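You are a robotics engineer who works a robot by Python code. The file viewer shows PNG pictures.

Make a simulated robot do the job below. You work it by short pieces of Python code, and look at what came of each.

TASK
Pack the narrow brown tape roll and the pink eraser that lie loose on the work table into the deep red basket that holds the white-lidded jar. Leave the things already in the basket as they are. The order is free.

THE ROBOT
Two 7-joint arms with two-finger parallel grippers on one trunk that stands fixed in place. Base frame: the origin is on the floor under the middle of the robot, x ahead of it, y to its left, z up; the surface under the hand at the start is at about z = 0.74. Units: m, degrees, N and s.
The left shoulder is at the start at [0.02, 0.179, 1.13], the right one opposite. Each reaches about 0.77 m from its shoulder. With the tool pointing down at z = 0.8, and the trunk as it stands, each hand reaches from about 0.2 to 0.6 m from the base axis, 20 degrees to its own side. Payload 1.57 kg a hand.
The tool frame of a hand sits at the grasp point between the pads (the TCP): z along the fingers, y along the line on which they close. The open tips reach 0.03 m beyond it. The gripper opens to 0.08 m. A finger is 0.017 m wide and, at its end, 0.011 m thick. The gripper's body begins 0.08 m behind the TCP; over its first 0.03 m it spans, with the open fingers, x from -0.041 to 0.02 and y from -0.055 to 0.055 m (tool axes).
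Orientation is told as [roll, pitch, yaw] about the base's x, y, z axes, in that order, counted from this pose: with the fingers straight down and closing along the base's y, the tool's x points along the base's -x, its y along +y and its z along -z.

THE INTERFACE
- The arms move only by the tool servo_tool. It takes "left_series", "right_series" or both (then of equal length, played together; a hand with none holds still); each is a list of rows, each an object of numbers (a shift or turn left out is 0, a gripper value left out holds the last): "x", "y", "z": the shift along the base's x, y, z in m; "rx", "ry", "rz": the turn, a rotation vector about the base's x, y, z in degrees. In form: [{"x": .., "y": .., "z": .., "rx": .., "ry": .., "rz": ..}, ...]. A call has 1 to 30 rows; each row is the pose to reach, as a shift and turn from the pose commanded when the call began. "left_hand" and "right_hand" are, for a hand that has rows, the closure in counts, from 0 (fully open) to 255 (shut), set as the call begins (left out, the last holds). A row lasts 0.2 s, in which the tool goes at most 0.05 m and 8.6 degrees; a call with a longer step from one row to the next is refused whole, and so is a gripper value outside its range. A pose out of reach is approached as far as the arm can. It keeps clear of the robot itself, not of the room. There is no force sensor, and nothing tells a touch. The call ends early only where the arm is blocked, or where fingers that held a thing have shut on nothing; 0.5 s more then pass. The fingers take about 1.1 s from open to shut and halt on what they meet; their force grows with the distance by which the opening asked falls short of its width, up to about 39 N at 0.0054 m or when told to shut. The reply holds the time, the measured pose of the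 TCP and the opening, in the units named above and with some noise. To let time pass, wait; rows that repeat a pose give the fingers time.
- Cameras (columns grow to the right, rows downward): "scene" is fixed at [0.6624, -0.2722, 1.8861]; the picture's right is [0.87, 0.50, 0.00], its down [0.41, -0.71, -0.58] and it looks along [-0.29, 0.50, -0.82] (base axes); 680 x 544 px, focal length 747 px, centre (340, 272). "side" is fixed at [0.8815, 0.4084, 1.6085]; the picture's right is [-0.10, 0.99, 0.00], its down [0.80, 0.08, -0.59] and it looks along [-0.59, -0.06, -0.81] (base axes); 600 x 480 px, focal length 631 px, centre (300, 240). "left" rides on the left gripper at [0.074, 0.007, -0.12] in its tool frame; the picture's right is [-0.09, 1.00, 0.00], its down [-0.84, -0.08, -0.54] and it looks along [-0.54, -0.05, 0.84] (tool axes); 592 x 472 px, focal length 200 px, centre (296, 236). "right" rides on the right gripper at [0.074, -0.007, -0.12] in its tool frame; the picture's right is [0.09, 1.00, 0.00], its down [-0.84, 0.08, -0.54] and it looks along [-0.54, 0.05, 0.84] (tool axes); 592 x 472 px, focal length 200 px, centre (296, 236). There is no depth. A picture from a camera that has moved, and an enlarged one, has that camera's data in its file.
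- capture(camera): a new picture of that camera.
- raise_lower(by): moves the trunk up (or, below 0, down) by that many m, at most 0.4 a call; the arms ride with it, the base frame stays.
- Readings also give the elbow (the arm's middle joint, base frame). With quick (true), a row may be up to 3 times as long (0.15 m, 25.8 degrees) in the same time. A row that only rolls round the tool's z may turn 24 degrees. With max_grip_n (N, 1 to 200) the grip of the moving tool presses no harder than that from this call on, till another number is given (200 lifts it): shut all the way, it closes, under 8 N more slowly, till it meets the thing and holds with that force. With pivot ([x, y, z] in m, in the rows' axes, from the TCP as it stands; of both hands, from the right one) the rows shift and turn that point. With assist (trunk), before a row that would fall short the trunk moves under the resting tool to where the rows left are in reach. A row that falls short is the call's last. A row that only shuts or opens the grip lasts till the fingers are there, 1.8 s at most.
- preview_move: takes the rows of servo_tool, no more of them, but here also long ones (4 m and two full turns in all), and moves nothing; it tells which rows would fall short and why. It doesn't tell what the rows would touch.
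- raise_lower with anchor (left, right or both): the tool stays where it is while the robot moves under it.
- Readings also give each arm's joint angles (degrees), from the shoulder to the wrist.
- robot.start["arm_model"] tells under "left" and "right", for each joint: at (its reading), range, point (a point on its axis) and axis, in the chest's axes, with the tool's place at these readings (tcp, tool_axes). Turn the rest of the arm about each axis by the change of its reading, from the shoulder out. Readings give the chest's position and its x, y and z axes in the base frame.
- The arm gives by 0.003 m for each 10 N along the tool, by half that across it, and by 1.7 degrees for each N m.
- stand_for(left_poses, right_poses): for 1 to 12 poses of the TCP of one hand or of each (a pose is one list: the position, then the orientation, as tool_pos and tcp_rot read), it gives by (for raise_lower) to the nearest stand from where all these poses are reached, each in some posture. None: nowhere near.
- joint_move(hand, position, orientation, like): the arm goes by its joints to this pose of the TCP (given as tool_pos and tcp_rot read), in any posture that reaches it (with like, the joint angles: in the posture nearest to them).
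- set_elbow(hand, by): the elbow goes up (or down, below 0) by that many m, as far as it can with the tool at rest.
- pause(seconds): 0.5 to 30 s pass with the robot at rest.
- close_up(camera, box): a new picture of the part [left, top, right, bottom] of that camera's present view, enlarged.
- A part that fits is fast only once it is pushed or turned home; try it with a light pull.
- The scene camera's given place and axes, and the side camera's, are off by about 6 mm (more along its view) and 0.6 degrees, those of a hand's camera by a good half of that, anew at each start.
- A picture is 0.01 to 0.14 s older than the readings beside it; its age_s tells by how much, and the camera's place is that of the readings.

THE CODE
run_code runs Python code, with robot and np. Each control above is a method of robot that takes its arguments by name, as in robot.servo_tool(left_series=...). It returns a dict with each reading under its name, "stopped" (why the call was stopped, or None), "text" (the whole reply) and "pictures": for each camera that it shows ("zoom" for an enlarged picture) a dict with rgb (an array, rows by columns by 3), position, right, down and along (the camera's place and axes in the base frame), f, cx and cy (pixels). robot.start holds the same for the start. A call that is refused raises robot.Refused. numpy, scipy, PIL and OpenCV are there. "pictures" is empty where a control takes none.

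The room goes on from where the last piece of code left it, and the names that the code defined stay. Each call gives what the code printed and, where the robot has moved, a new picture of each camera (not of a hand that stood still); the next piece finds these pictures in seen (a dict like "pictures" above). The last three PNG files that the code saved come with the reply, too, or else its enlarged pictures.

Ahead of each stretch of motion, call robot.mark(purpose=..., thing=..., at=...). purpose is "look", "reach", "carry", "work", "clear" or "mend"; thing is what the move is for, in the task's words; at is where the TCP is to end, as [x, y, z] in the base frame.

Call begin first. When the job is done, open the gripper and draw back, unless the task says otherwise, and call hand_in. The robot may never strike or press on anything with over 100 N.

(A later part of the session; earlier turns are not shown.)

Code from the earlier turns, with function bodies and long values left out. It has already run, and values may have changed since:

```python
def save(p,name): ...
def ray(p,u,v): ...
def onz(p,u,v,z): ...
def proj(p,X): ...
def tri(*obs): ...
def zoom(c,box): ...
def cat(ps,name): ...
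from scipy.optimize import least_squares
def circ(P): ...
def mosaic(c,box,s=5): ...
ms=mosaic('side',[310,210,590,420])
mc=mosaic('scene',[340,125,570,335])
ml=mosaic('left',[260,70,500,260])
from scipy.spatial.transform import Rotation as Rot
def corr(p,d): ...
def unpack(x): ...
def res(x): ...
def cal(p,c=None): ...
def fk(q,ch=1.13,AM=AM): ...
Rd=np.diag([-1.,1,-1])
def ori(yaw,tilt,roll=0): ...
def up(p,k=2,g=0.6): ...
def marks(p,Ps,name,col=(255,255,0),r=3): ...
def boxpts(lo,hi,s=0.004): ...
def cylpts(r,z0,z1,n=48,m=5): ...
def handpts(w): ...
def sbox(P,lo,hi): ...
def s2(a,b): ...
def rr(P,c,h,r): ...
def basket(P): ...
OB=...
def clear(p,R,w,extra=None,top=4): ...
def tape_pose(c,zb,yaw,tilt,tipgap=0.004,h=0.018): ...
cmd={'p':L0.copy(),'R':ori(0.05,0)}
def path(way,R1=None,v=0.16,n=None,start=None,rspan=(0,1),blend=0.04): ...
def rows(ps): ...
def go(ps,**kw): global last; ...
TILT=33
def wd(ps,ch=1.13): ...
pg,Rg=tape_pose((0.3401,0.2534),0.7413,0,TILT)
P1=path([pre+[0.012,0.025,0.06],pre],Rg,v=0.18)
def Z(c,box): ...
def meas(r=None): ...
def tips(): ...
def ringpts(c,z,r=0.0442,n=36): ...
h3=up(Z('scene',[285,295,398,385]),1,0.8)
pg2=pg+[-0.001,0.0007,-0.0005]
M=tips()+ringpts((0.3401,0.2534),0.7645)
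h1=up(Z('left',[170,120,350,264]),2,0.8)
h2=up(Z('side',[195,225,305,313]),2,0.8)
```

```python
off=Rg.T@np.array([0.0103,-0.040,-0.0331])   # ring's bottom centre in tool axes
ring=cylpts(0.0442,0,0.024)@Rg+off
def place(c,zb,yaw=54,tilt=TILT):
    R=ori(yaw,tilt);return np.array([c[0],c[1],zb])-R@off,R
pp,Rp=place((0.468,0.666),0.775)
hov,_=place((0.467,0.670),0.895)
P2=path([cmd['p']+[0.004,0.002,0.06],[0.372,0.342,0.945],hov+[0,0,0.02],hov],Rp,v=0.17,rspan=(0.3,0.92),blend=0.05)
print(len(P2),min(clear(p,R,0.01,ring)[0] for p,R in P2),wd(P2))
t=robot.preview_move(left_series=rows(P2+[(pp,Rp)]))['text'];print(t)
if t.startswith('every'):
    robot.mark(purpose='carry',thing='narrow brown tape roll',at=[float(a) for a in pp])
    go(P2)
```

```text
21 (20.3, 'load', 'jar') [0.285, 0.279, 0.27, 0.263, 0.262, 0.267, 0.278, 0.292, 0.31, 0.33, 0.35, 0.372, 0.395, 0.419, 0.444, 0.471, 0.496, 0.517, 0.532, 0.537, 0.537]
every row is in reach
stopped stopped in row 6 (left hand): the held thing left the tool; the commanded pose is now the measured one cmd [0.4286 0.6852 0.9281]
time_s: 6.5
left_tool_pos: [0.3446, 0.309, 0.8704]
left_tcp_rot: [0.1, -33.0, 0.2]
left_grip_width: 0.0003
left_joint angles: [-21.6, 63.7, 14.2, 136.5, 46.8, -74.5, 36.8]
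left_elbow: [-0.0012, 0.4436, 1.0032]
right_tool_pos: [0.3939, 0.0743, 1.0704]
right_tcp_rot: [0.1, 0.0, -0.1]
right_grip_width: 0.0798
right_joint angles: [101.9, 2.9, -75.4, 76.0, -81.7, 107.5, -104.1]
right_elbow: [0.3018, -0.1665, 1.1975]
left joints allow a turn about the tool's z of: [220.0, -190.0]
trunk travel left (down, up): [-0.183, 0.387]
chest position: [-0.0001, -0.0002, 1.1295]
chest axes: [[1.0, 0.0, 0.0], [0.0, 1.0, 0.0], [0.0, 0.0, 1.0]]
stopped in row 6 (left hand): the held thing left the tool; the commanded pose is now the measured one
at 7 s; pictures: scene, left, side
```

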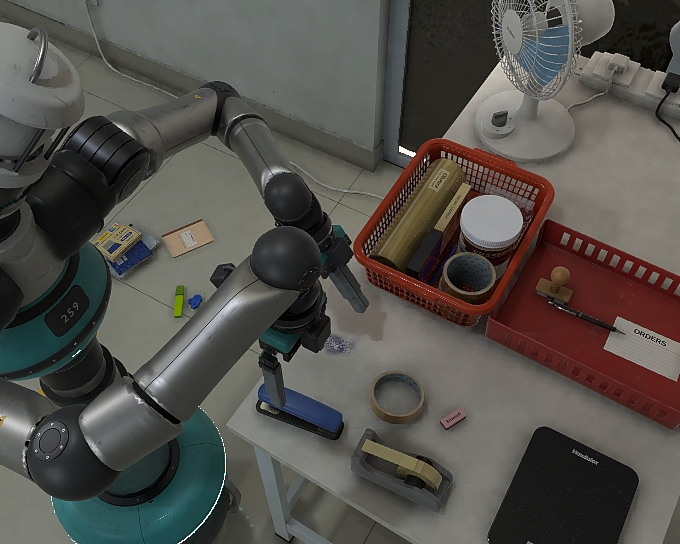

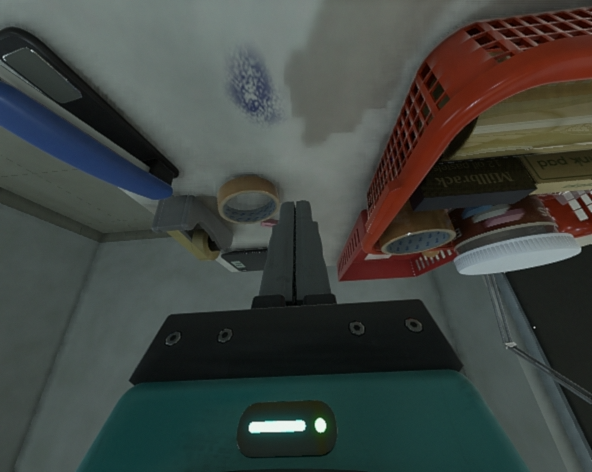

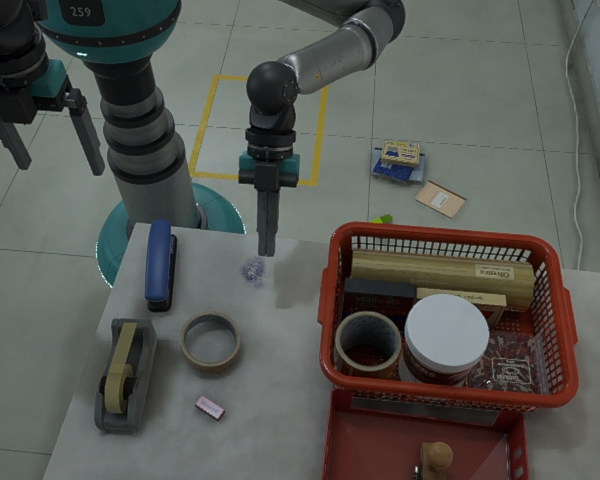

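```python
cmd['p'],cmd['R'],_=meas()
def go(ps,**kw):
    global last
    last=robot.servo_tool(left_series=rows(ps),**kw)
    cmd['p'],cmd['R']=ps[-1][0].copy(),ps[-1][1].copy()
    if last['stopped']: cmd['p'],cmd['R'],_=meas()
    print('stopped',last['stopped'],'cmd',cmd['p'].round(4));print('\n'.join(l for l in last['text'].split('\n') if not l.startswith(('right_','chest axes'))));return last
a1=Z('side',[160,300,260,380]);a2=Z('scene',[342,352,455,442]);a3=Z('left',[200,160,320,256]);a4=robot.capture(camera='right')['pictures']['right'];a4['cam']='right'
cat([a1,a2],'a.png');cat([a3,a4],'b.png')
cat([robot.capture(camera='scene')['pictures']['scene'],robot.capture(camera='side')['pictures']['side']],'c.png')
```

```text
a.png [(480, 600, 3), (544, 680, 3)]
b.png [(472, 592, 3), (472, 592, 3)]
c.png [(544, 680, 3), (480, 600, 3)]
at 7 s; pictures: a.png, b.png, c.png
```

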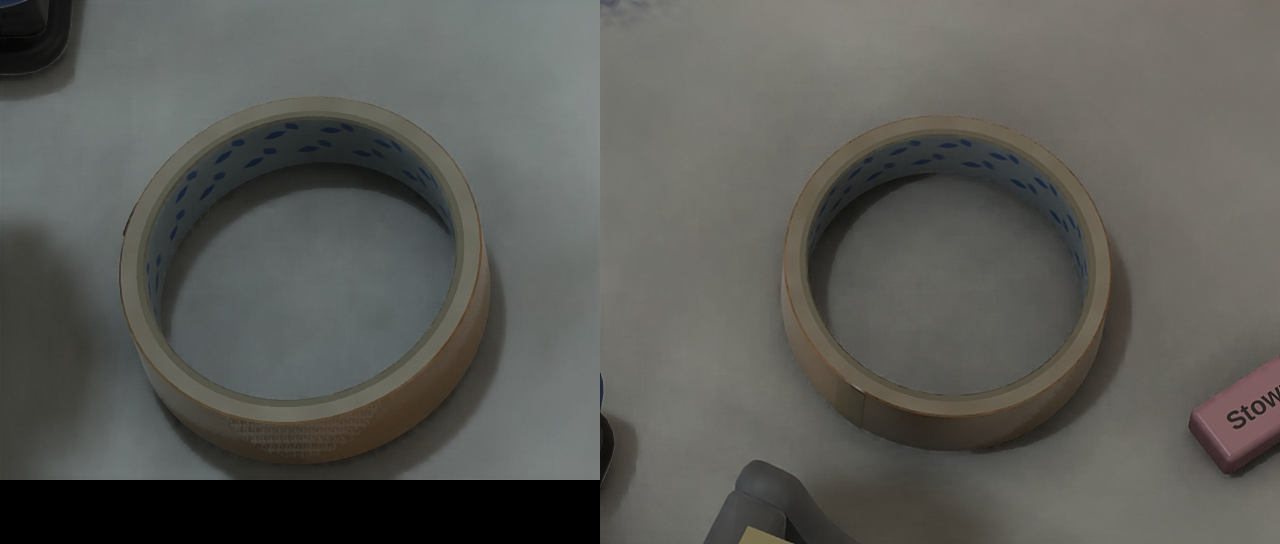

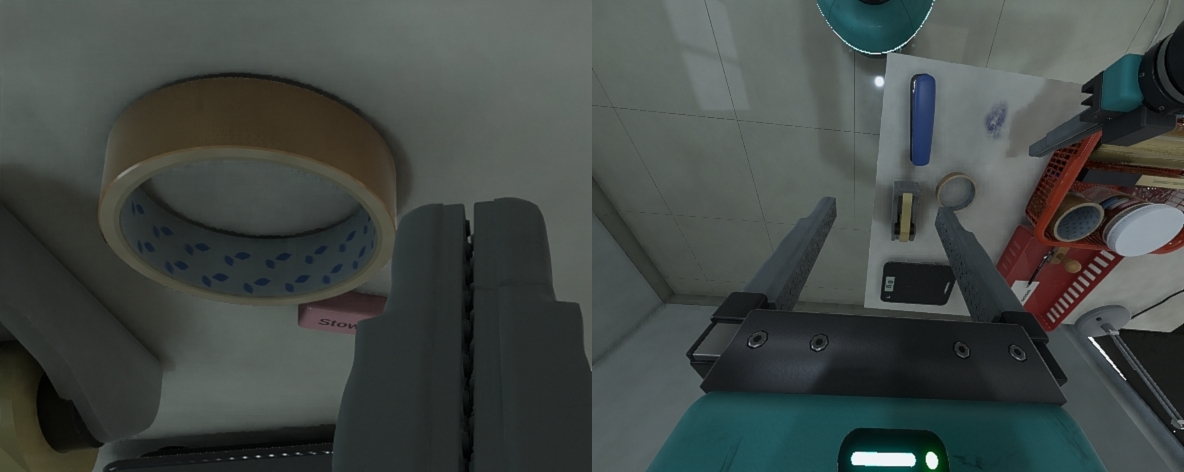

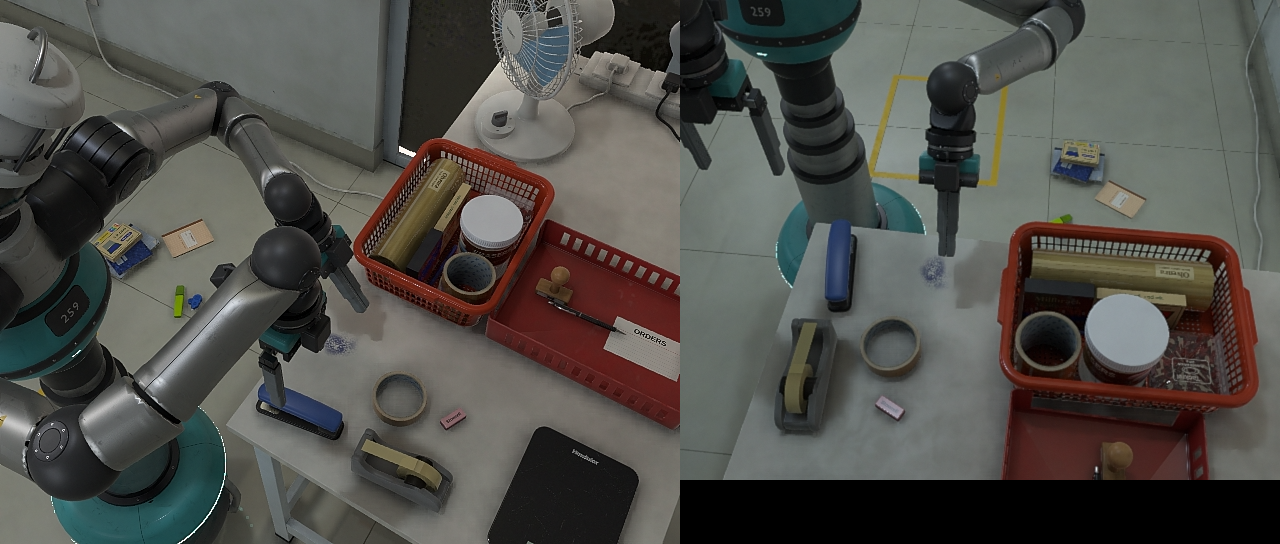

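```python
import time;time.sleep(1.0)
a1=Z('side',[160,305,260,385]);a2=Z('scene',[342,352,455,442]);a3=Z('left',[200,160,320,256]);a4=Z('right',[315,152,415,232])
cat([a1,a2],'a.png');cat([a3,a4],'b.png')
def place2(c,zb,az,al,be,gap=0.002):
    # ring ends flat with its centre at c; held at the wall towards az+180; tipped by be about the near bottom edge
    yaw=az+90;R=ori(yaw,al);u=-R[:,1]
    cen=np.array([c[0],c[1],zb]);tz=gap+0.0085*abs(np.sin(np.radians(al)))
    tip=cen-0.0407*u+[0,0,0.013]+R[:,2]*(0.013-tz)/np.cos(np.radians(al))
    p=tip-0.03*R[:,2];ring=(cylpts(0.0442,0,0.024)+cen-p)@R
    piv=cen-0.0442*u;Q=Rot.from_rotvec(np.cross(u,[0,0,1])*np.radians(be)).as_matrix()
    return piv+Q@(p-piv),Q@R,ring
out=[]
for cx in(0.466,0.470,0.473):
  for az in(25,30,35,40,45,50):
    for al in(-6,-3,0,3,6):
      for be in(16,18,20):
        p,R,rg=place2((cx,0.665),0.775,az,al,be)
        d=wd([(p,R)],1.05)[0]
        if d<0.556:
            c=clear(p,R,0.018,rg);out.append((c[0][0],cx,az,al,be,d,c))
for o in sorted(out,reverse=True)[:16]:print(o)
```

```text
a.png [(480, 600, 3), (544, 680, 3)]
b.png [(472, 592, 3), (472, 592, 3)]
(0.2, 0.47, 35, 6, 16, 0.554, [(0.2, 'load', 'jar'), (3.0, 'fing', 'ink'), (5.7, 'body', 'jar'), (10.1, 'fing', 'jar')])
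(0.1, 0.473, 30, 6, 18, 0.549, [(0.1, 'load', 'jar'), (1.1, 'fing', 'ink'), (9.0, 'body', 'jar'), (12.4, 'load', 'basket')])
(0.1, 0.473, 30, 3, 18, 0.552, [(0.1, 'load', 'jar'), (0.2, 'fing', 'ink'), (12.4, 'load', 'basket'), (13.6, 'body', 'jar')])
(0.1, 0.466, 40, 6, 16, 0.552, [(0.1, 'load', 'jar'), (2.8, 'fing', 'ink'), (3.2, 'body', 'jar'), (7.5, 'fing', 'jar')])
(0.1, 0.466, 40, 3, 16, 0.553, [(0.1, 'load', 'jar'), (1.4, 'fing', 'ink'), (7.4, 'body', 'jar'), (12.1, 'fing', 'jar')])
(0.1, 0.466, 40, 0, 16, 0.555, [(0.1, 'load', 'jar'), (0.2, 'fing', 'ink'), (11.9, 'body', 'jar'), (12.5, 'load', 'basket')])
(-0.2, 0.47, 40, 6, 16, 0.554, [(-0.2, 'load', 'jar'), (1.1, 'body', 'jar'), (5.0, 'fing', 'jar'), (6.6, 'fing', 'ink')])
(-0.3, 0.47, 35, 6, 18, 0.546, [(-0.3, 'load', 'jar'), (1.3, 'fing', 'ink'), (5.8, 'body', 'jar'), (10.2, 'fing', 'jar')])
(-0.3, 0.47, 35, 3, 18, 0.549, [(-0.3, 'load', 'jar'), (0.4, 'fing', 'ink'), (10.3, 'body', 'jar'), (12.8, 'load', 'basket')])
(-0.3, 0.47, 30, 6, 16, 0.554, [(-0.3, 'fing', 'ink'), (0.8, 'load', 'jar'), (10.4, 'body', 'jar'), (11.8, 'load', 'basket')])
(-0.3, 0.466, 45, 3, 16, 0.553, [(-0.3, 'load', 'jar'), (2.3, 'body', 'jar'), (5.2, 'fing', 'ink'), (7.0, 'fing', 'jar')])
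(-0.3, 0.466, 45, 0, 16, 0.554, [(-0.3, 'load', 'jar'), (3.4, 'fing', 'ink'), (6.3, 'body', 'jar'), (11.6, 'fing', 'jar')])
(-0.3, 0.466, 45, -3, 16, 0.554, [(-0.3, 'load', 'jar'), (1.7, 'fing', 'ink'), (11.3, 'body', 'jar'), (12.9, 'load', 'basket')])
(-0.4, 0.473, 35, 6, 18, 0.548, [(-0.4, 'load', 'jar'), (3.9, 'fing', 'ink'), (4.1, 'body', 'jar'), (8.4, 'fing', 'jar')])
(-0.4, 0.473, 35, 3, 18, 0.551, [(-0.4, 'load', 'jar'), (2.5, 'fing', 'ink'), (8.4, 'body', 'jar'), (12.8, 'load', 'basket')])
(-0.4, 0.473, 35, 0, 18, 0.554, [(-0.4, 'load', 'jar'), (1.3, 'fing', 'ink'), (12.8, 'load', 'basket'), (13.0, 'body', 'jar')])
at 7 s; pictures: a.png, b.png
```

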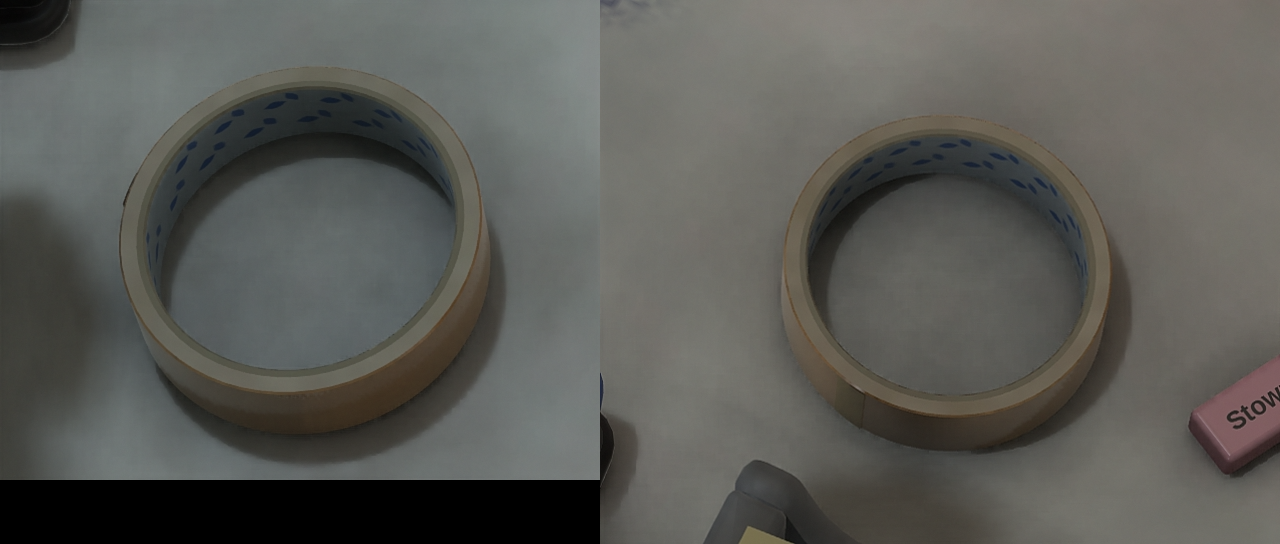

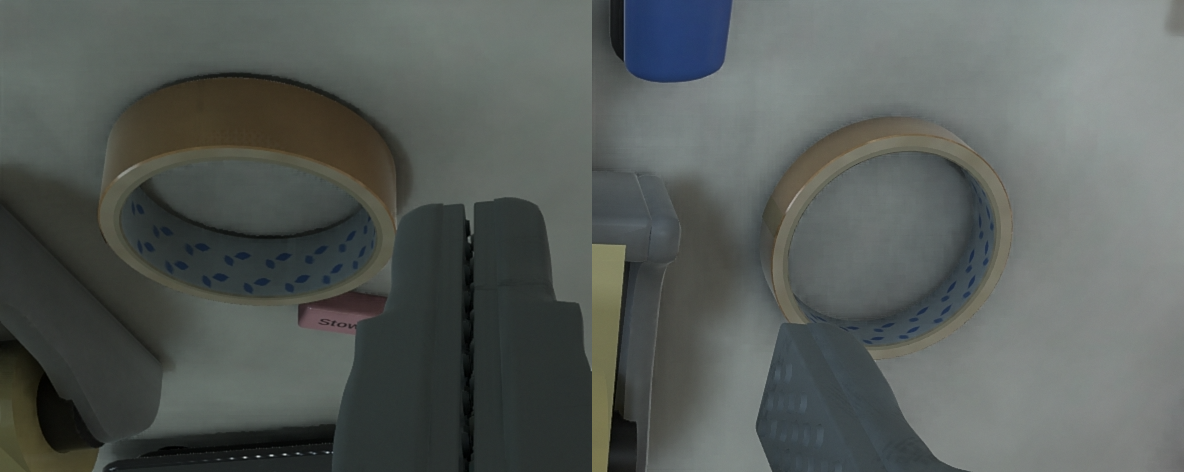

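```python
def fitring(obs,x0,r=0.0442):
    def f(x):
        n=np.array([x[3],x[4],1.]);n/=np.linalg.norm(n);out=[]
        for p,P in obs:
            q=cal(p)
            for u,v in P:
                o,d=ray(q,u,v);Y=o+d*((x[:3]-o)@n)/(d@n);out.append(np.linalg.norm(Y-x[:3])-r)
        return np.array(out)
    s=least_squares(f,list(x0)+[0,0]);return s.x[:3].round(4),np.degrees(np.arctan(s.x[3:])).round(1),np.abs(s.fun).max().round(4)
O=[(a1,[(120,242),(310,67),(484,222),(295,391),(180,115),(430,107),(430,340),(170,349)]),
(a2,[(185,262),(340,115),(511,265),(350,417),(262,391),(460,156)]),
(a3,[(98,210),(228,147),(397,235),(265,305)]),
(a4,[(180,265),(312,134),(421,222)])]
print(fitring(O,[0.46,0.235,0.765]));print(fitring(O[:2],[0.46,0.235,0.765]))
for p,P in O: print(p['cam'],circ([onz(cal(p),u,v,0.7643) for u,v in P]))
c=fitring(O,[0.46,0.235,0.765])[0]
M=ringpts(c,0.7643)+ringpts(c,0.7413)
marks(up(a1,2,0.8),M,'a.png',r=2);marks(up(a2,2,0.8),M,'b.png',r=2);marks(up(a3,2,0.8),M,'c.png',r=2)
```

```text
(array([0.4696, 0.2381, 0.7631]), array([ 0.6, -0.7]), np.float64(0.0019))
(array([0.4703, 0.2379, 0.7649]), array([ 0.3, -0.6]), np.float64(0.001))
side (array([0.4698, 0.2379]), np.float64(0.0443), np.float64(0.0005))
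scene (array([0.4706, 0.238 ]), np.float64(0.0447), np.float64(0.0004))
left (array([0.4666, 0.2383]), np.float64(0.0437), np.float64(0.0003))
right (array([0.4715, 0.2385]), np.float64(0.0445), np.float64(0.0))
at 7 s; pictures: a.png, b.png, c.png
```

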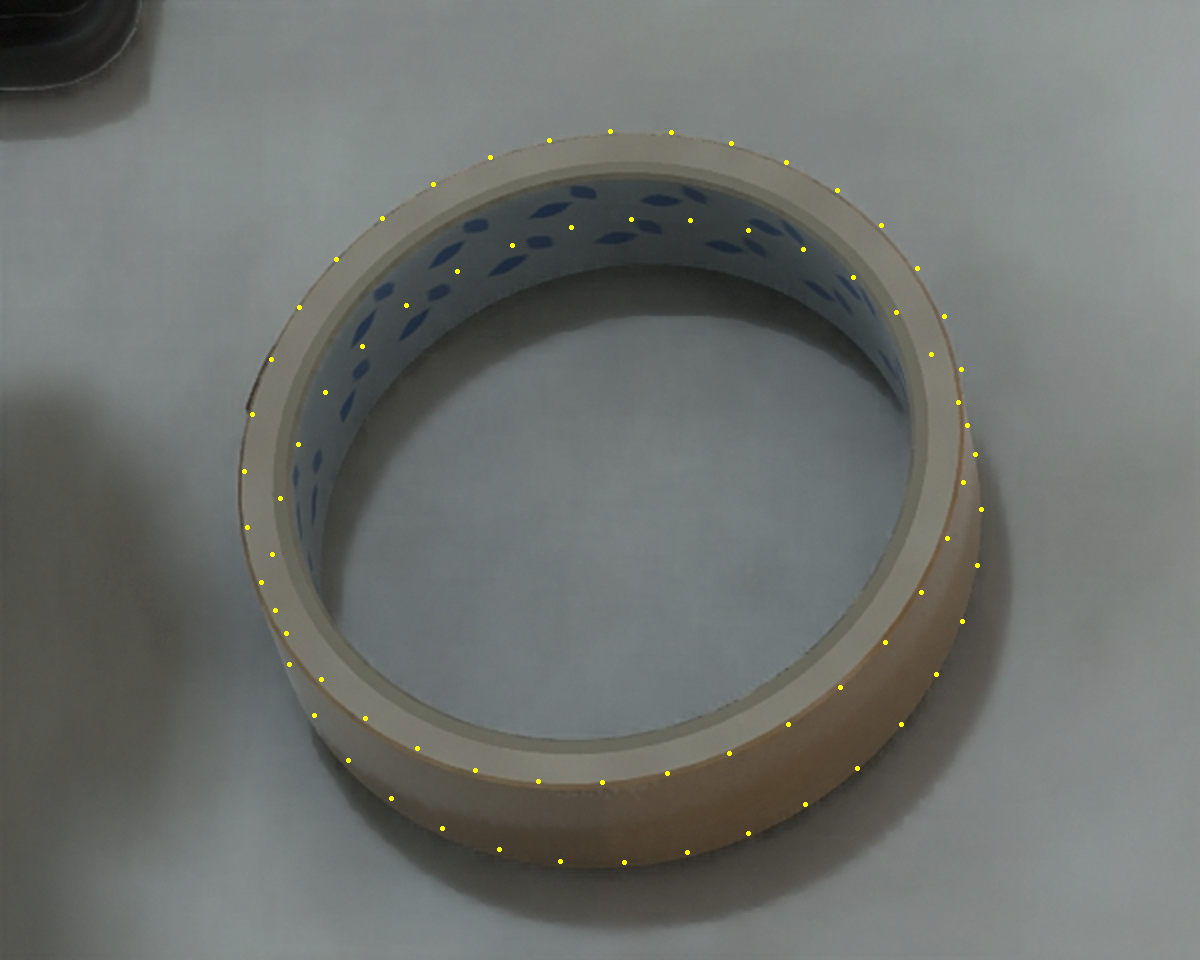

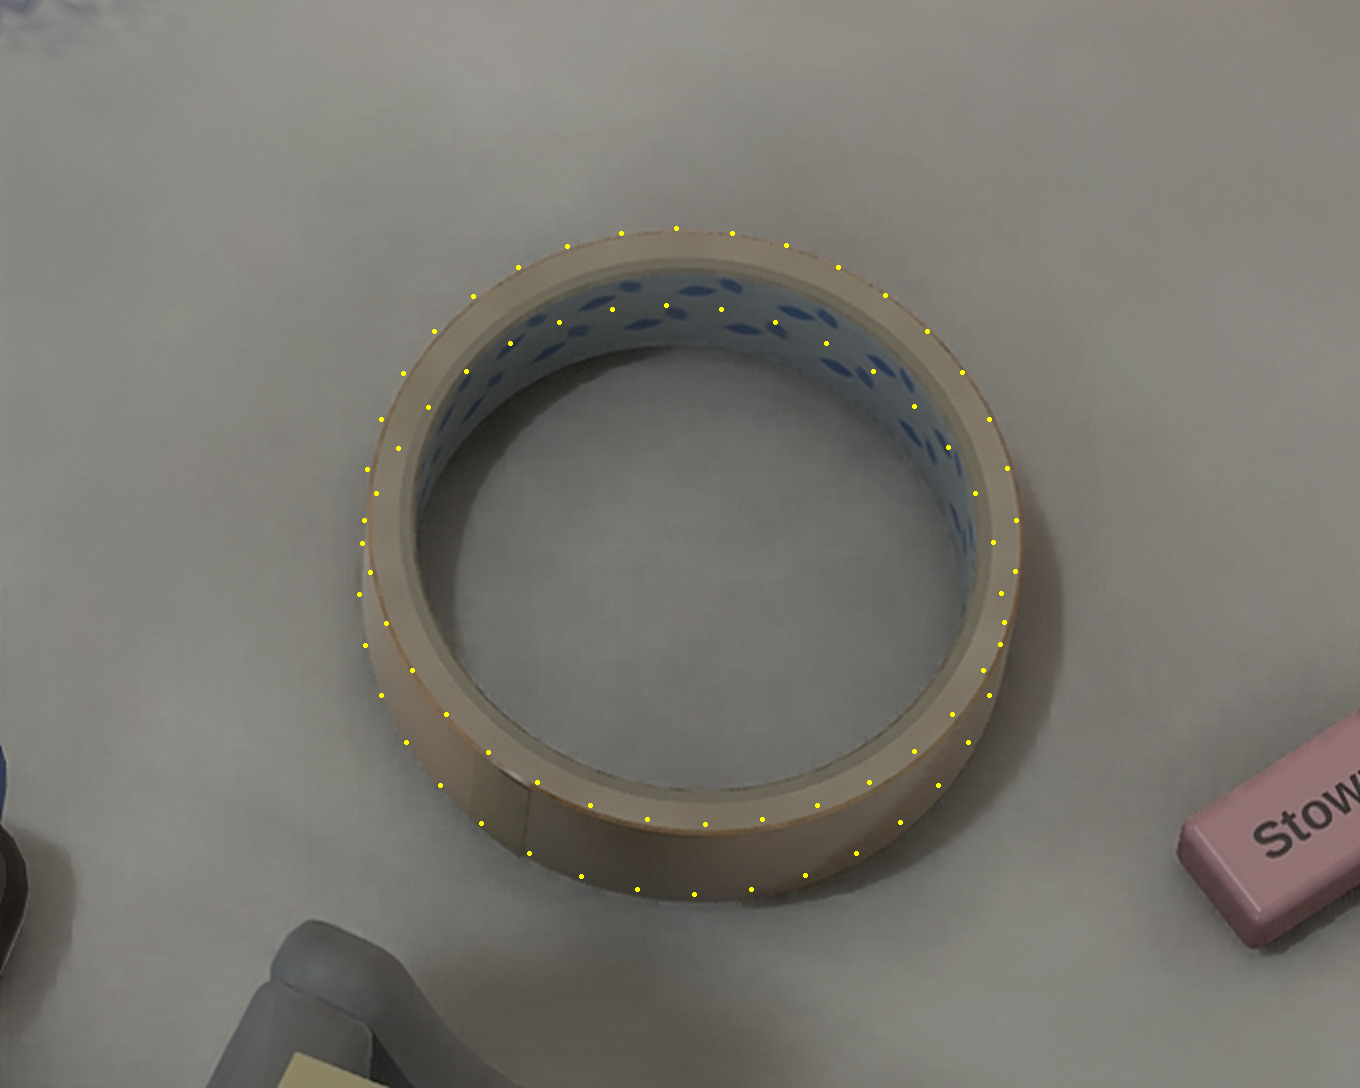

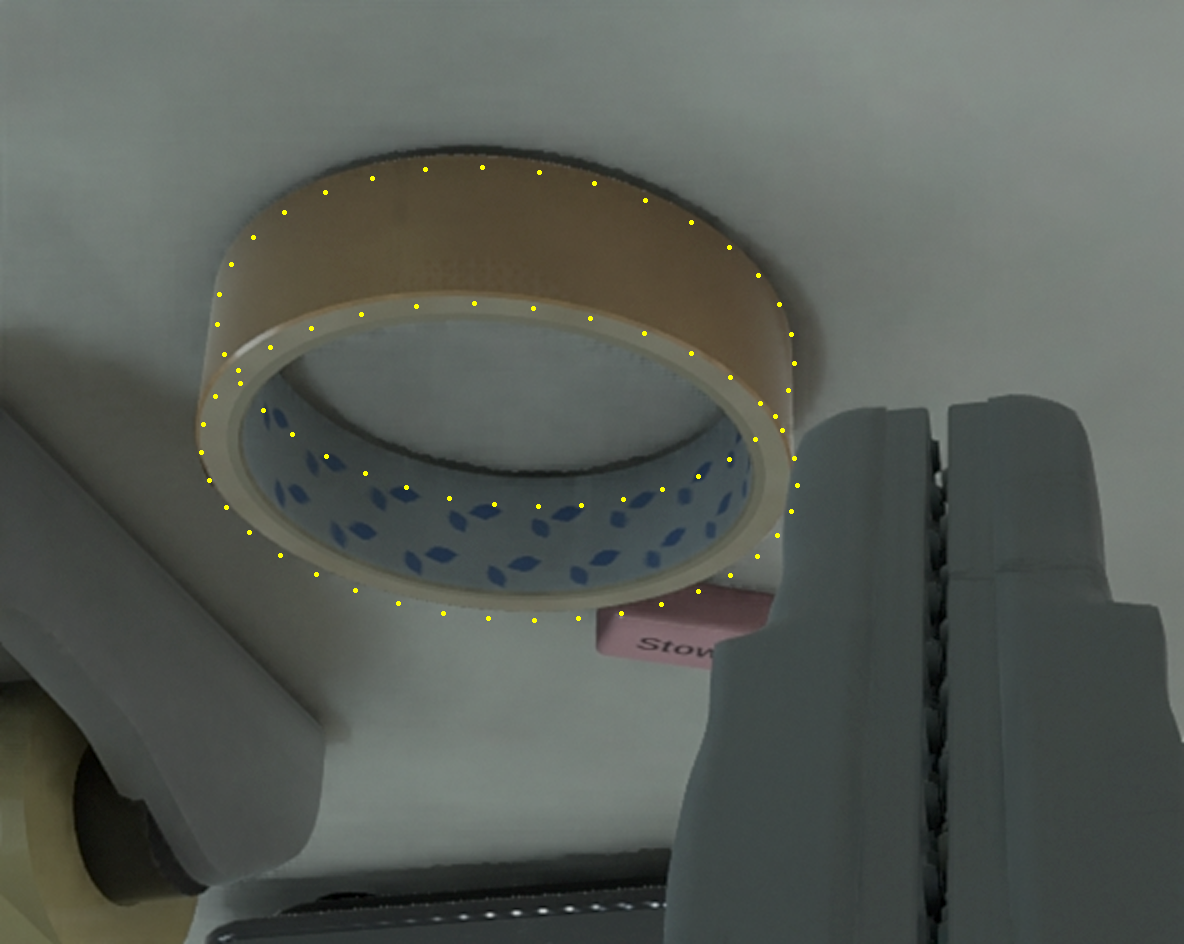

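```python
def T(*o): return tri(*[(cal(p),u,v) for p,u,v in o])
for n,a,b in [('100g',(1008,759),(737,622)),('T',(1037,840),(744,673)),('R',(1062,781),(770,629)),('S',(945,771),(696,636)),('c1',(1092,755),(795,610)),('c2',(1102,866),(776,680)),('c3',(913,742),(678,618))]:
    print(n,T((ms,*a),(ml,*b)))
print('hole',T((ms,1168,261),(mc,507,129),(ml,1054,195)),T((mc,997,324),(ml,878,752)))
print('floor edge',onz(cal(ms),1115,590,0.745),onz(cal(ml),855,440,0.745))
# jar body radius from silhouettes
for p,u,v in [(mc,592,600),(mc,852,660),(mc,833,720),(mc,603,540),(ms,444,790),(ms,463,690),(ms,795,820),(ml,368,660),(ml,385,720)]:
    o,d=ray(cal(p),u,v);n=np.cross(d,[0,0,1]);n/=np.linalg.norm(n);cj=np.array([0.4727,0.5632,0]);t=((cj-o)[:2]@d[:2])/(d[:2]@d[:2])
    print(p['cam'],round(abs((cj-o)@n),4),'z',round((o+t*d)[2],3))
OB['jar']=lambda P:np.minimum(s2(np.linalg.norm(P[:,:2]-[0.4727,0.5632],axis=1)-0.0535,np.abs(P[:,2]-0.868)-0.009),s2(np.linalg.norm(P[:,:2]-[0.4727,0.5632],axis=1)-0.0525,P[:,2]-0.86))
out=[]
for cx,cy in((0.466,0.669),(0.470,0.669),(0.474,0.669)):
  for az in(30,35,40,45,50,55):
    for al in(-8,-4,0,4,8):
      for be in(17,18.5,20):
        p,R,rg=place2((cx,cy),0.775,az,al,be)
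        d=wd([(p,R)],1.05)[0]
        if d<0.556:
            c=clear(p,R,0.016,rg);out.append((c[1][0]+c[0][0],cx,cy,az,al,be,d,c))
for o in sorted(out,reverse=True)[:14]:print(o)
```

```text
100g (array([0.4607, 0.6724, 0.7751]), [0.0004, 0.0004])
T (array([0.4851, 0.6788, 0.7763]), [0.0006, 0.0006])
R (array([0.4656, 0.6875, 0.7745]), [0.0001, 0.0001])
S (array([0.4658, 0.6551, 0.7747]), [0.0004, 0.0004])
c1 (array([0.4572, 0.6962, 0.7755]), [0.0004, 0.0004])
c2 (array([0.4906, 0.6957, 0.7747]), [0.0003, 0.0003])
c3 (array([0.4572, 0.6467, 0.7734]), [0.0, 0.0])
hole (array([0.3066, 0.7252, 0.8106]), [0.0004, 0.0007, 0.0005]) (array([0.5106, 0.7249, 0.8116]), [0.0001, 0.0001])
floor edge [0.3851021  0.72009204 0.745     ] [0.39528459 0.72155998 0.745     ]
scene 0.0469 z 0.784
scene 0.0489 z 0.786
scene 0.0487 z 0.749
scene 0.0474 z 0.82
side 0.0452 z 0.721
side 0.0482 z 0.787
side 0.0488 z 0.795
left 0.0458 z 0.72
left 0.0485 z 0.786
(11.0, 0.474, 0.669, 45, -4, 18.5, 0.553, [(3.4, 'load', 'jar'), (7.6, 'fing', 'ink'), (9.1, 'body', 'jar'), (9.9, 'load', 'basket')])
(10.9, 0.466, 0.669, 55, -8, 17, 0.55, [(3.6, 'load', 'jar'), (7.3, 'fing', 'ink'), (7.3, 'fing', 'jar'), (8.3, 'body', 'jar')])
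(10.8, 0.474, 0.669, 50, -8, 18.5, 0.552, [(3.0, 'load', 'jar'), (7.8, 'fing', 'jar'), (9.0, 'body', 'jar'), (9.1, 'fing', 'ink')])
(10.4, 0.47, 0.669, 50, -8, 17, 0.555, [(3.7, 'load', 'jar'), (6.7, 'fing', 'ink'), (9.6, 'load', 'basket'), (10.5, 'fing', 'jar')])
(10.2, 0.474, 0.669, 50, -8, 20, 0.546, [(2.5, 'load', 'jar'), (7.7, 'fing', 'jar'), (8.0, 'fing', 'ink'), (8.9, 'body', 'jar')])
(10.2, 0.474, 0.669, 40, 0, 18.5, 0.553, [(3.9, 'load', 'jar'), (6.3, 'fing', 'ink'), (8.8, 'body', 'jar'), (9.4, 'load', 'basket')])
(9.8, 0.474, 0.669, 30, 8, 17, 0.554, [(4.4, 'fing', 'ink'), (5.4, 'load', 'jar'), (7.4, 'body', 'jar'), (8.1, 'load', 'basket')])
(9.6, 0.47, 0.669, 40, 4, 17, 0.554, [(4.5, 'load', 'jar'), (5.1, 'body', 'jar'), (5.4, 'fing', 'ink'), (8.9, 'load', 'basket')])
(9.2, 0.474, 0.669, 45, -4, 20, 0.547, [(2.9, 'load', 'jar'), (6.3, 'fing', 'ink'), (9.1, 'body', 'jar'), (10.5, 'load', 'basket')])
(9.2, 0.47, 0.669, 45, 0, 17, 0.555, [(4.0, 'load', 'jar'), (5.2, 'body', 'jar'), (7.3, 'fing', 'ink'), (9.3, 'load', 'basket')])
(9.2, 0.466, 0.669, 50, -4, 17, 0.552, [(3.9, 'load', 'jar'), (5.3, 'fing', 'ink'), (8.4, 'body', 'jar'), (9.6, 'load', 'basket')])
(9.100000000000001, 0.47, 0.669, 50, -4, 17, 0.555, [(3.7, 'load', 'jar'), (5.4, 'body', 'jar'), (9.3, 'fing', 'ink'), (9.4, 'fing', 'jar')])
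(9.1, 0.466, 0.669, 55, -8, 18.5, 0.544, [(3.0, 'load', 'jar'), (6.1, 'fing', 'ink'), (7.1, 'fing', 'jar'), (8.1, 'body', 'jar')])
(8.8, 0.474, 0.669, 35, 4, 18.5, 0.551, [(4.4, 'fing', 'ink'), (4.4, 'load', 'jar'), (8.4, 'body', 'jar'), (9.0, 'load', 'basket')])
at 7 s; pictures: none, as the robot has not moved
```

```python
OB['jar']=lambda P:np.minimum(s2(np.linalg.norm(P[:,:2]-[0.4727,0.5632],axis=1)-0.0535,np.abs(P[:,2]-0.868)-0.009),s2(np.linalg.norm(P[:,:2]-[0.4727,0.5632],axis=1)-0.0495,P[:,2]-0.86))
rc=np.array([0.4698,0.238,0.7413])
Rg=ori(30,0);pg=rc+0.0407*Rg[:,1]+[0,0,0.032]
BE=18
pp,Rp,ring=place2((0.471,0.667),0.776,44,0,BE)
W=[place2(c,z,44,0,BE)[0] for c,z in [((0.456,0.676),0.895),((0.459,0.675),0.84),((0.467,0.669),0.81)]]+[pp]
P1=path([pg+[0,0,0.113]],Rg,v=0.15)
P2=path([pg+[0,0,0.10],[0.43,0.38,0.94],W[0]+[0,0,0.018],W[0]],Rp,v=0.16,start=(pg+[0,0,0.02],Rg),rspan=(0.12,0.95),blend=0.05)
P3=path(W[1:],start=(W[0],Rp),v=0.07)
print(len(P1),len(P2),wd(P2+P3,1.05))
print(min(clear(p,R,0.03)[0] for p,R in P1),min(clear(p,R,0.008,ring)[0] for p,R in P2))
for p,R in P3: print(p.round(3),clear(p,R,0.008,ring))
print(clear(pp,Rp,0.02))
sh=lambda ps:[(p+[0,0,0.08],R) for p,R in ps]
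print(robot.preview_move(left_series=rows(P1[1::2]+sh([(pg,Rg)]+P2[1::2]+P3[::2]+[(pp,Rp)])))['text'])
```

```text
9 24 [0.442, 0.441, 0.44, 0.44, 0.439, 0.436, 0.435, 0.435, 0.437, 0.44, 0.445, 0.451, 0.459, 0.468, 0.477, 0.488, 0.499, 0.511, 0.524, 0.535, 0.544, 0.552, 0.552, 0.551, 0.551, 0.55, 0.549, 0.548, 0.548, 0.548, 0.548, 0.548, 0.549, 0.55, 0.55, 0.551]
(67.5, 'fing', 'basket') (27.8, 'load', 'jar')
[0.42  0.641 0.923] [(25.3, 'load', 'jar'), (33.9, 'fing', 'jar'), (64.1, 'fing', 'ink'), (67.6, 'load', 'ink')]
[0.42  0.641 0.916] [(20.2, 'load', 'jar'), (31.5, 'fing', 'jar'), (56.9, 'fing', 'ink'), (60.6, 'load', 'ink')]
[0.421 0.64  0.904] [(15.3, 'load', 'jar'), (30.1, 'fing', 'jar'), (45.7, 'fing', 'ink'), (49.7, 'load', 'ink')]
[0.421 0.64  0.892] [(12.7, 'load', 'jar'), (27.8, 'fing', 'jar'), (33.8, 'fing', 'ink'), (38.3, 'load', 'ink')]
[0.423 0.639 0.879] [(9.9, 'load', 'jar'), (23.1, 'fing', 'ink'), (26.1, 'fing', 'jar'), (28.3, 'load', 'ink')]
[0.424 0.638 0.866] [(8.4, 'load', 'jar'), (16.4, 'fing', 'ink'), (18.7, 'load', 'basket'), (21.1, 'load', 'ink')]
[0.427 0.636 0.854] [(9.0, 'load', 'jar'), (12.3, 'load', 'basket'), (16.2, 'fing', 'ink'), (19.9, 'load', 'ink')]
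[0.43  0.634 0.842] [(7.7, 'load', 'jar'), (12.3, 'load', 'basket'), (13.2, 'fing', 'ink'), (17.5, 'fing', 'jar')]
[0.432 0.633 0.829] [(6.2, 'load', 'jar'), (12.3, 'fing', 'ink'), (12.4, 'load', 'basket'), (15.1, 'fing', 'jar')]
[0.433 0.632 0.818] [(5.4, 'load', 'jar'), (11.1, 'fing', 'ink'), (12.0, 'load', 'basket'), (13.4, 'fing', 'jar')]
[0.434 0.632 0.811] [(4.9, 'load', 'jar'), (7.7, 'body', 'jar'), (10.2, 'fing', 'ink'), (10.9, 'fing', 'jar')]
[0.434 0.632 0.808] [(4.8, 'load', 'jar'), (5.4, 'body', 'jar'), (9.8, 'fing', 'ink'), (10.4, 'fing', 'jar')]
[(5.4, 'body', 'jar'), (5.5, 'fing', 'ink'), (10.8, 'fing', 'jar'), (28.2, 'cam', 'jar')]
every row is in reach
at 7 s; pictures: scene, side
```

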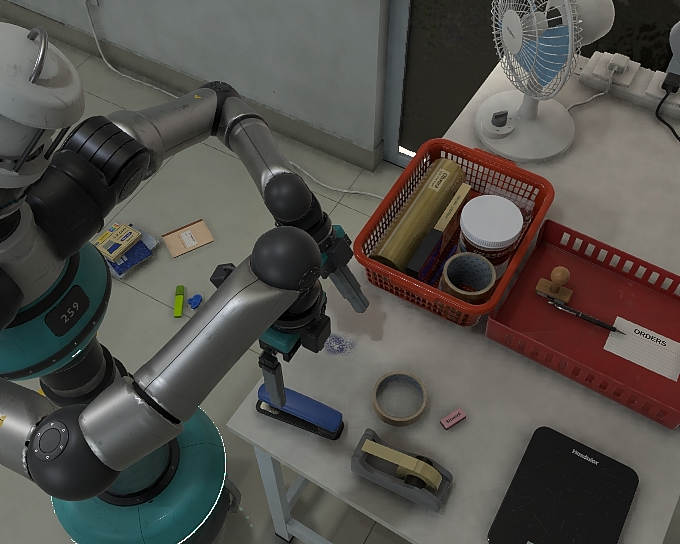

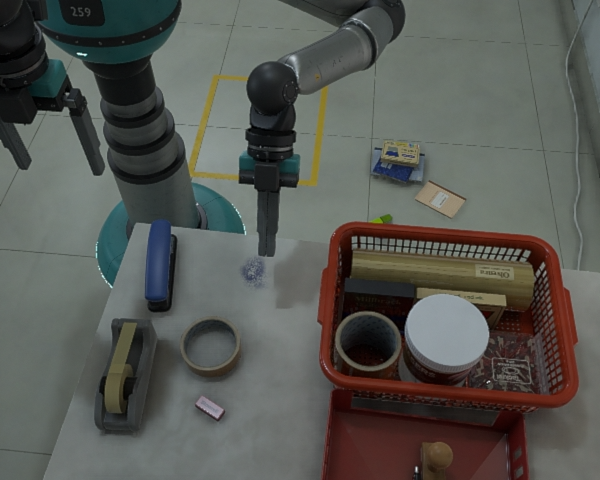

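```python
robot.mark(purpose='mend',thing='narrow brown tape roll',at=[float(a) for a in pg])
go(P1,left_hand=160)
if not last['stopped']:
    z0=last['left_tool_pos'][2]
    last=robot.raise_lower(by=-0.08);print(last['text'])
    cmd['p']=cmd['p']+[0,0,last['left_tool_pos'][2]-z0]
    M=tips()+ringpts(rc,0.7645)+ringpts(rc,0.7413)
    h1=up(Z('left',[170,125,350,269]),2,0.8);h2=up(Z('side',[160,290,280,386]),2,0.8)
    marks(h1,M,'a.png',r=2);marks(h2,M,'b.png',r=2)
```

```text
stopped None cmd [0.4494 0.2732 0.8863]
time_s: 9.1
left_tool_pos: [0.451, 0.2727, 0.8852]
left_tcp_rot: [0.0, 0.3, 30.0]
left_grip_width: 0.0301
left_joint angles: [54.9, 45.0, -41.8, 87.6, 63.9, -108.9, 57.9]
left_elbow: [0.2138, 0.3713, 1.0197]
left joints allow a turn about the tool's z of: [230.0, -110.0]
trunk travel left (down, up): [-0.183, 0.387]
chest position: [-0.0001, -0.0002, 1.1301]
time_s: 10.6
left_tool_pos: [0.4509, 0.2724, 0.8074]
left_tcp_rot: [-0.1, 0.2, 30.0]
left_grip_width: 0.0301
left_joint angles: [55.0, 45.1, -41.6, 87.9, 64.0, -109.3, 58.0]
left_elbow: [0.2132, 0.3745, 0.9413]
right_tool_pos: [0.3934, 0.0741, 0.993]
right_tcp_rot: [0.1, 0.0, -0.1]
right_grip_width: 0.0798
right_joint angles: [102.1, 2.9, -75.4, 75.8, -81.5, 107.5, -104.2]
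right_elbow: [0.3044, -0.1668, 1.1163]
trunk travel left (down, up): [-0.103, 0.467]
chest position: [-0.0006, -0.0001, 1.0493]
chest axes: [[1.0, 0.0, 0.0], [0.0, 1.0, 0.0], [0.0, 0.0, 1.0]]
at 11 s; pictures: scene, right, left, side, a.png, b.png
```

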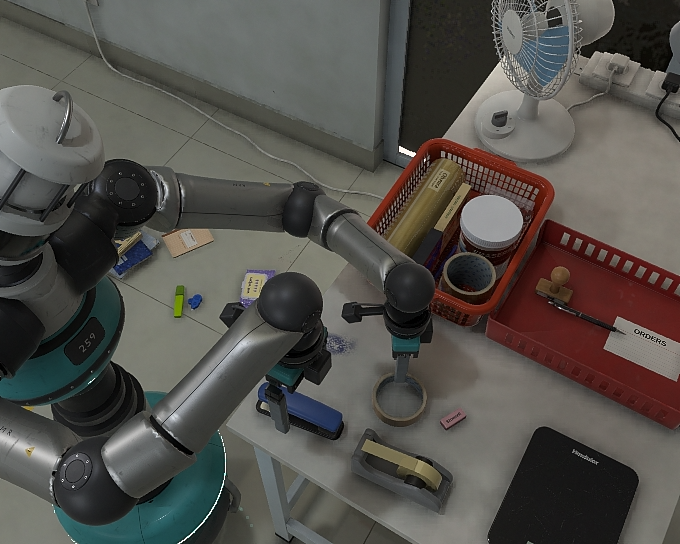

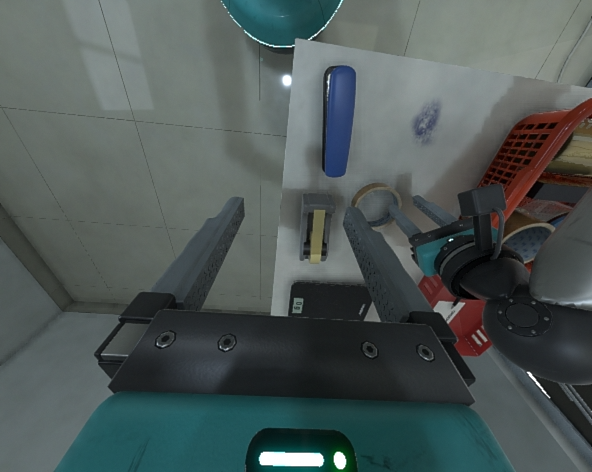

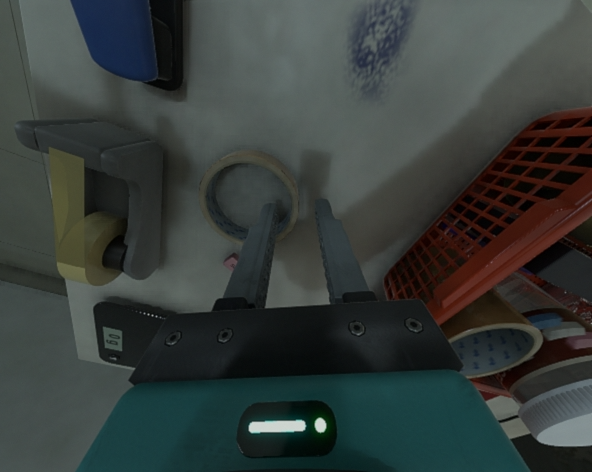

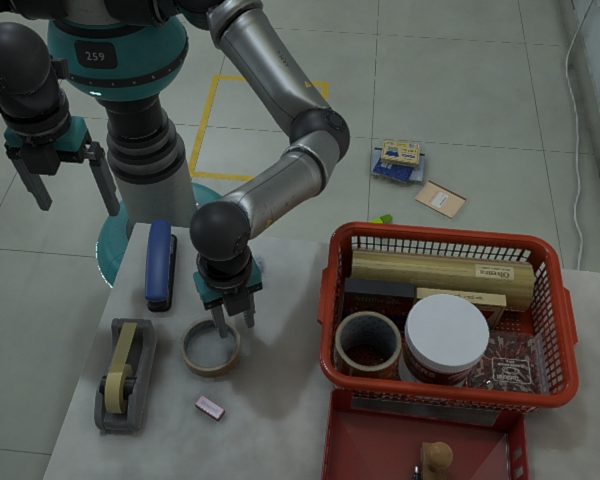

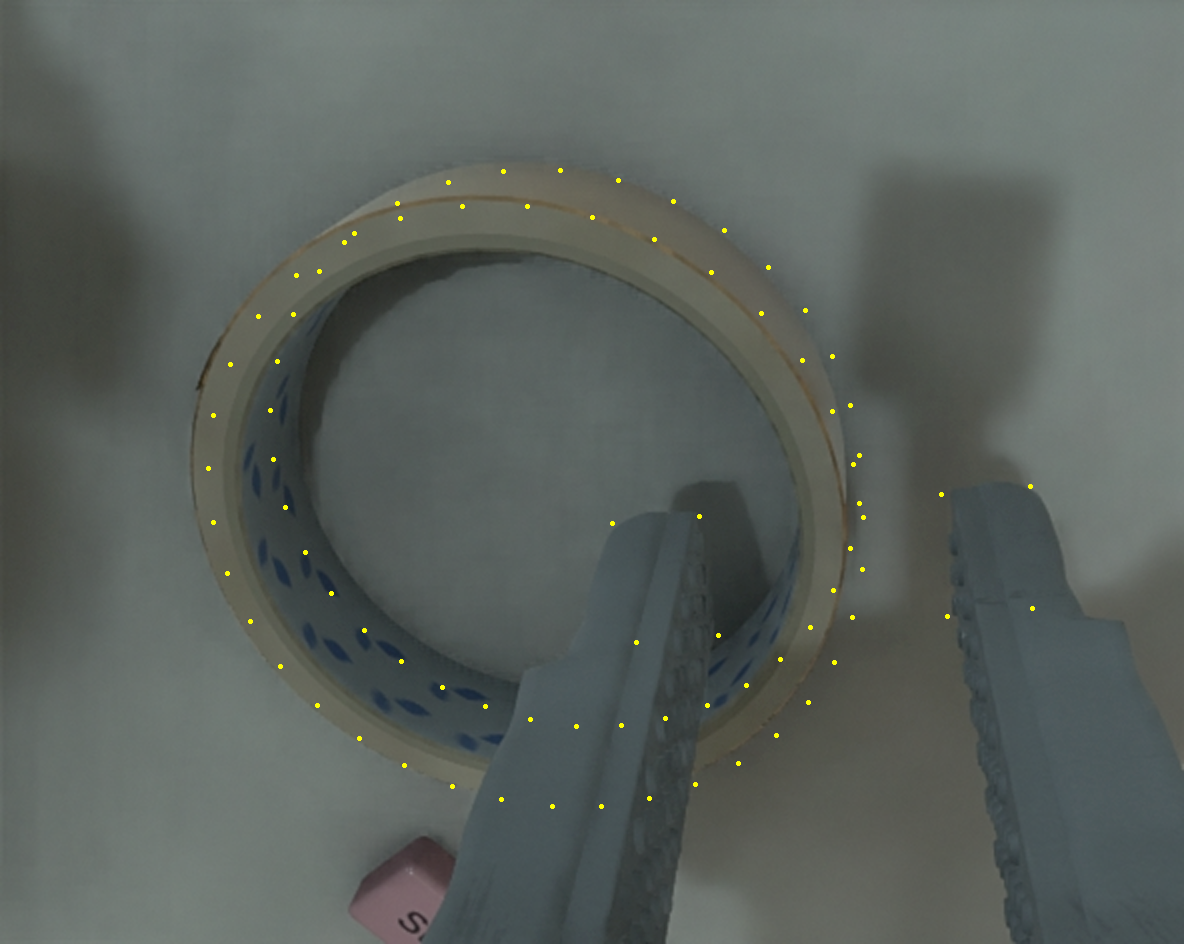

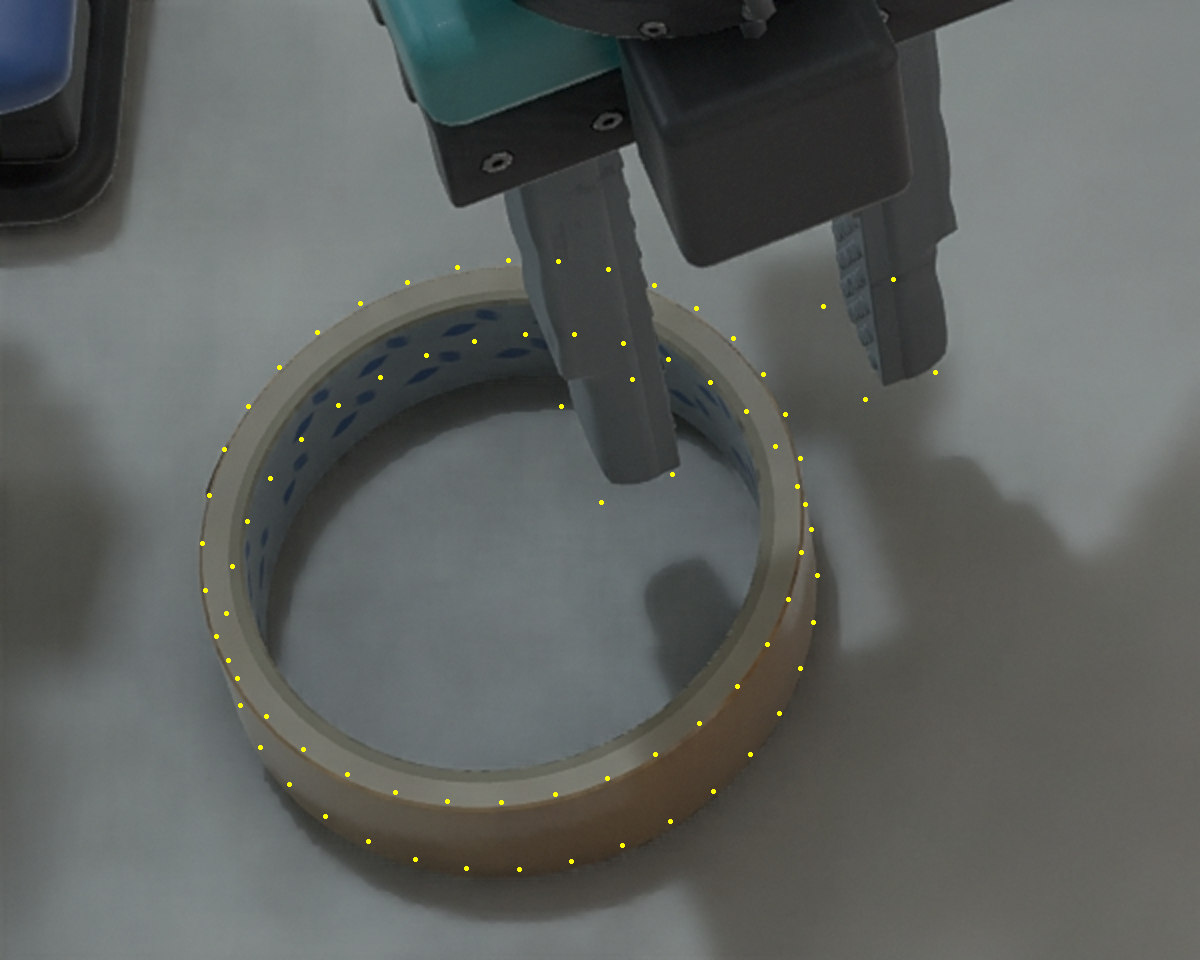

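```python
d=np.array([0.4503,0.2714,0.7732])-meas()[0]
go(path([cmd['p']+d],v=0.06))
go([(cmd['p'],cmd['R'])],left_hand=255,max_grip_n=12)
grasp_meas=meas()
hA=Z('left',[170,135,350,279]);h2=Z('side',[160,290,280,386])
cat([hA,h2],'a.png')
```

```text
stopped None cmd [0.4488 0.2722 0.7743]
time_s: 11.6
left_tool_pos: [0.4488, 0.2725, 0.7716]
left_tcp_rot: [0.0, 0.3, 30.0]
left_grip_width: 0.0301
left_joint angles: [53.2, 46.3, -46.5, 86.7, 64.3, -102.5, 58.1]
left_elbow: [0.2048, 0.3744, 0.936]
left joints allow a turn about the tool's z of: [230.0, -120.0]
trunk travel left (down, up): [-0.103, 0.467]
chest position: [0.0014, 0.0005, 1.0487]
stopped None cmd [0.4488 0.2722 0.7743]
time_s: 13.6
left_tool_pos: [0.4488, 0.2724, 0.7719]
left_tcp_rot: [0.0, 0.3, 30.0]
left_grip_width: 0.0073
left_joint angles: [53.2, 46.3, -46.4, 86.8, 64.3, -102.5, 58.1]
left_elbow: [0.203, 0.377, 0.9367]
left joints allow a turn about the tool's z of: [230.0, -120.0]
trunk travel left (down, up): [-0.103, 0.467]
chest position: [0.0014, 0.0005, 1.0487]
a.png [(472, 592, 3), (480, 600, 3)]
at 14 s; pictures: scene, left, side, a.png
```

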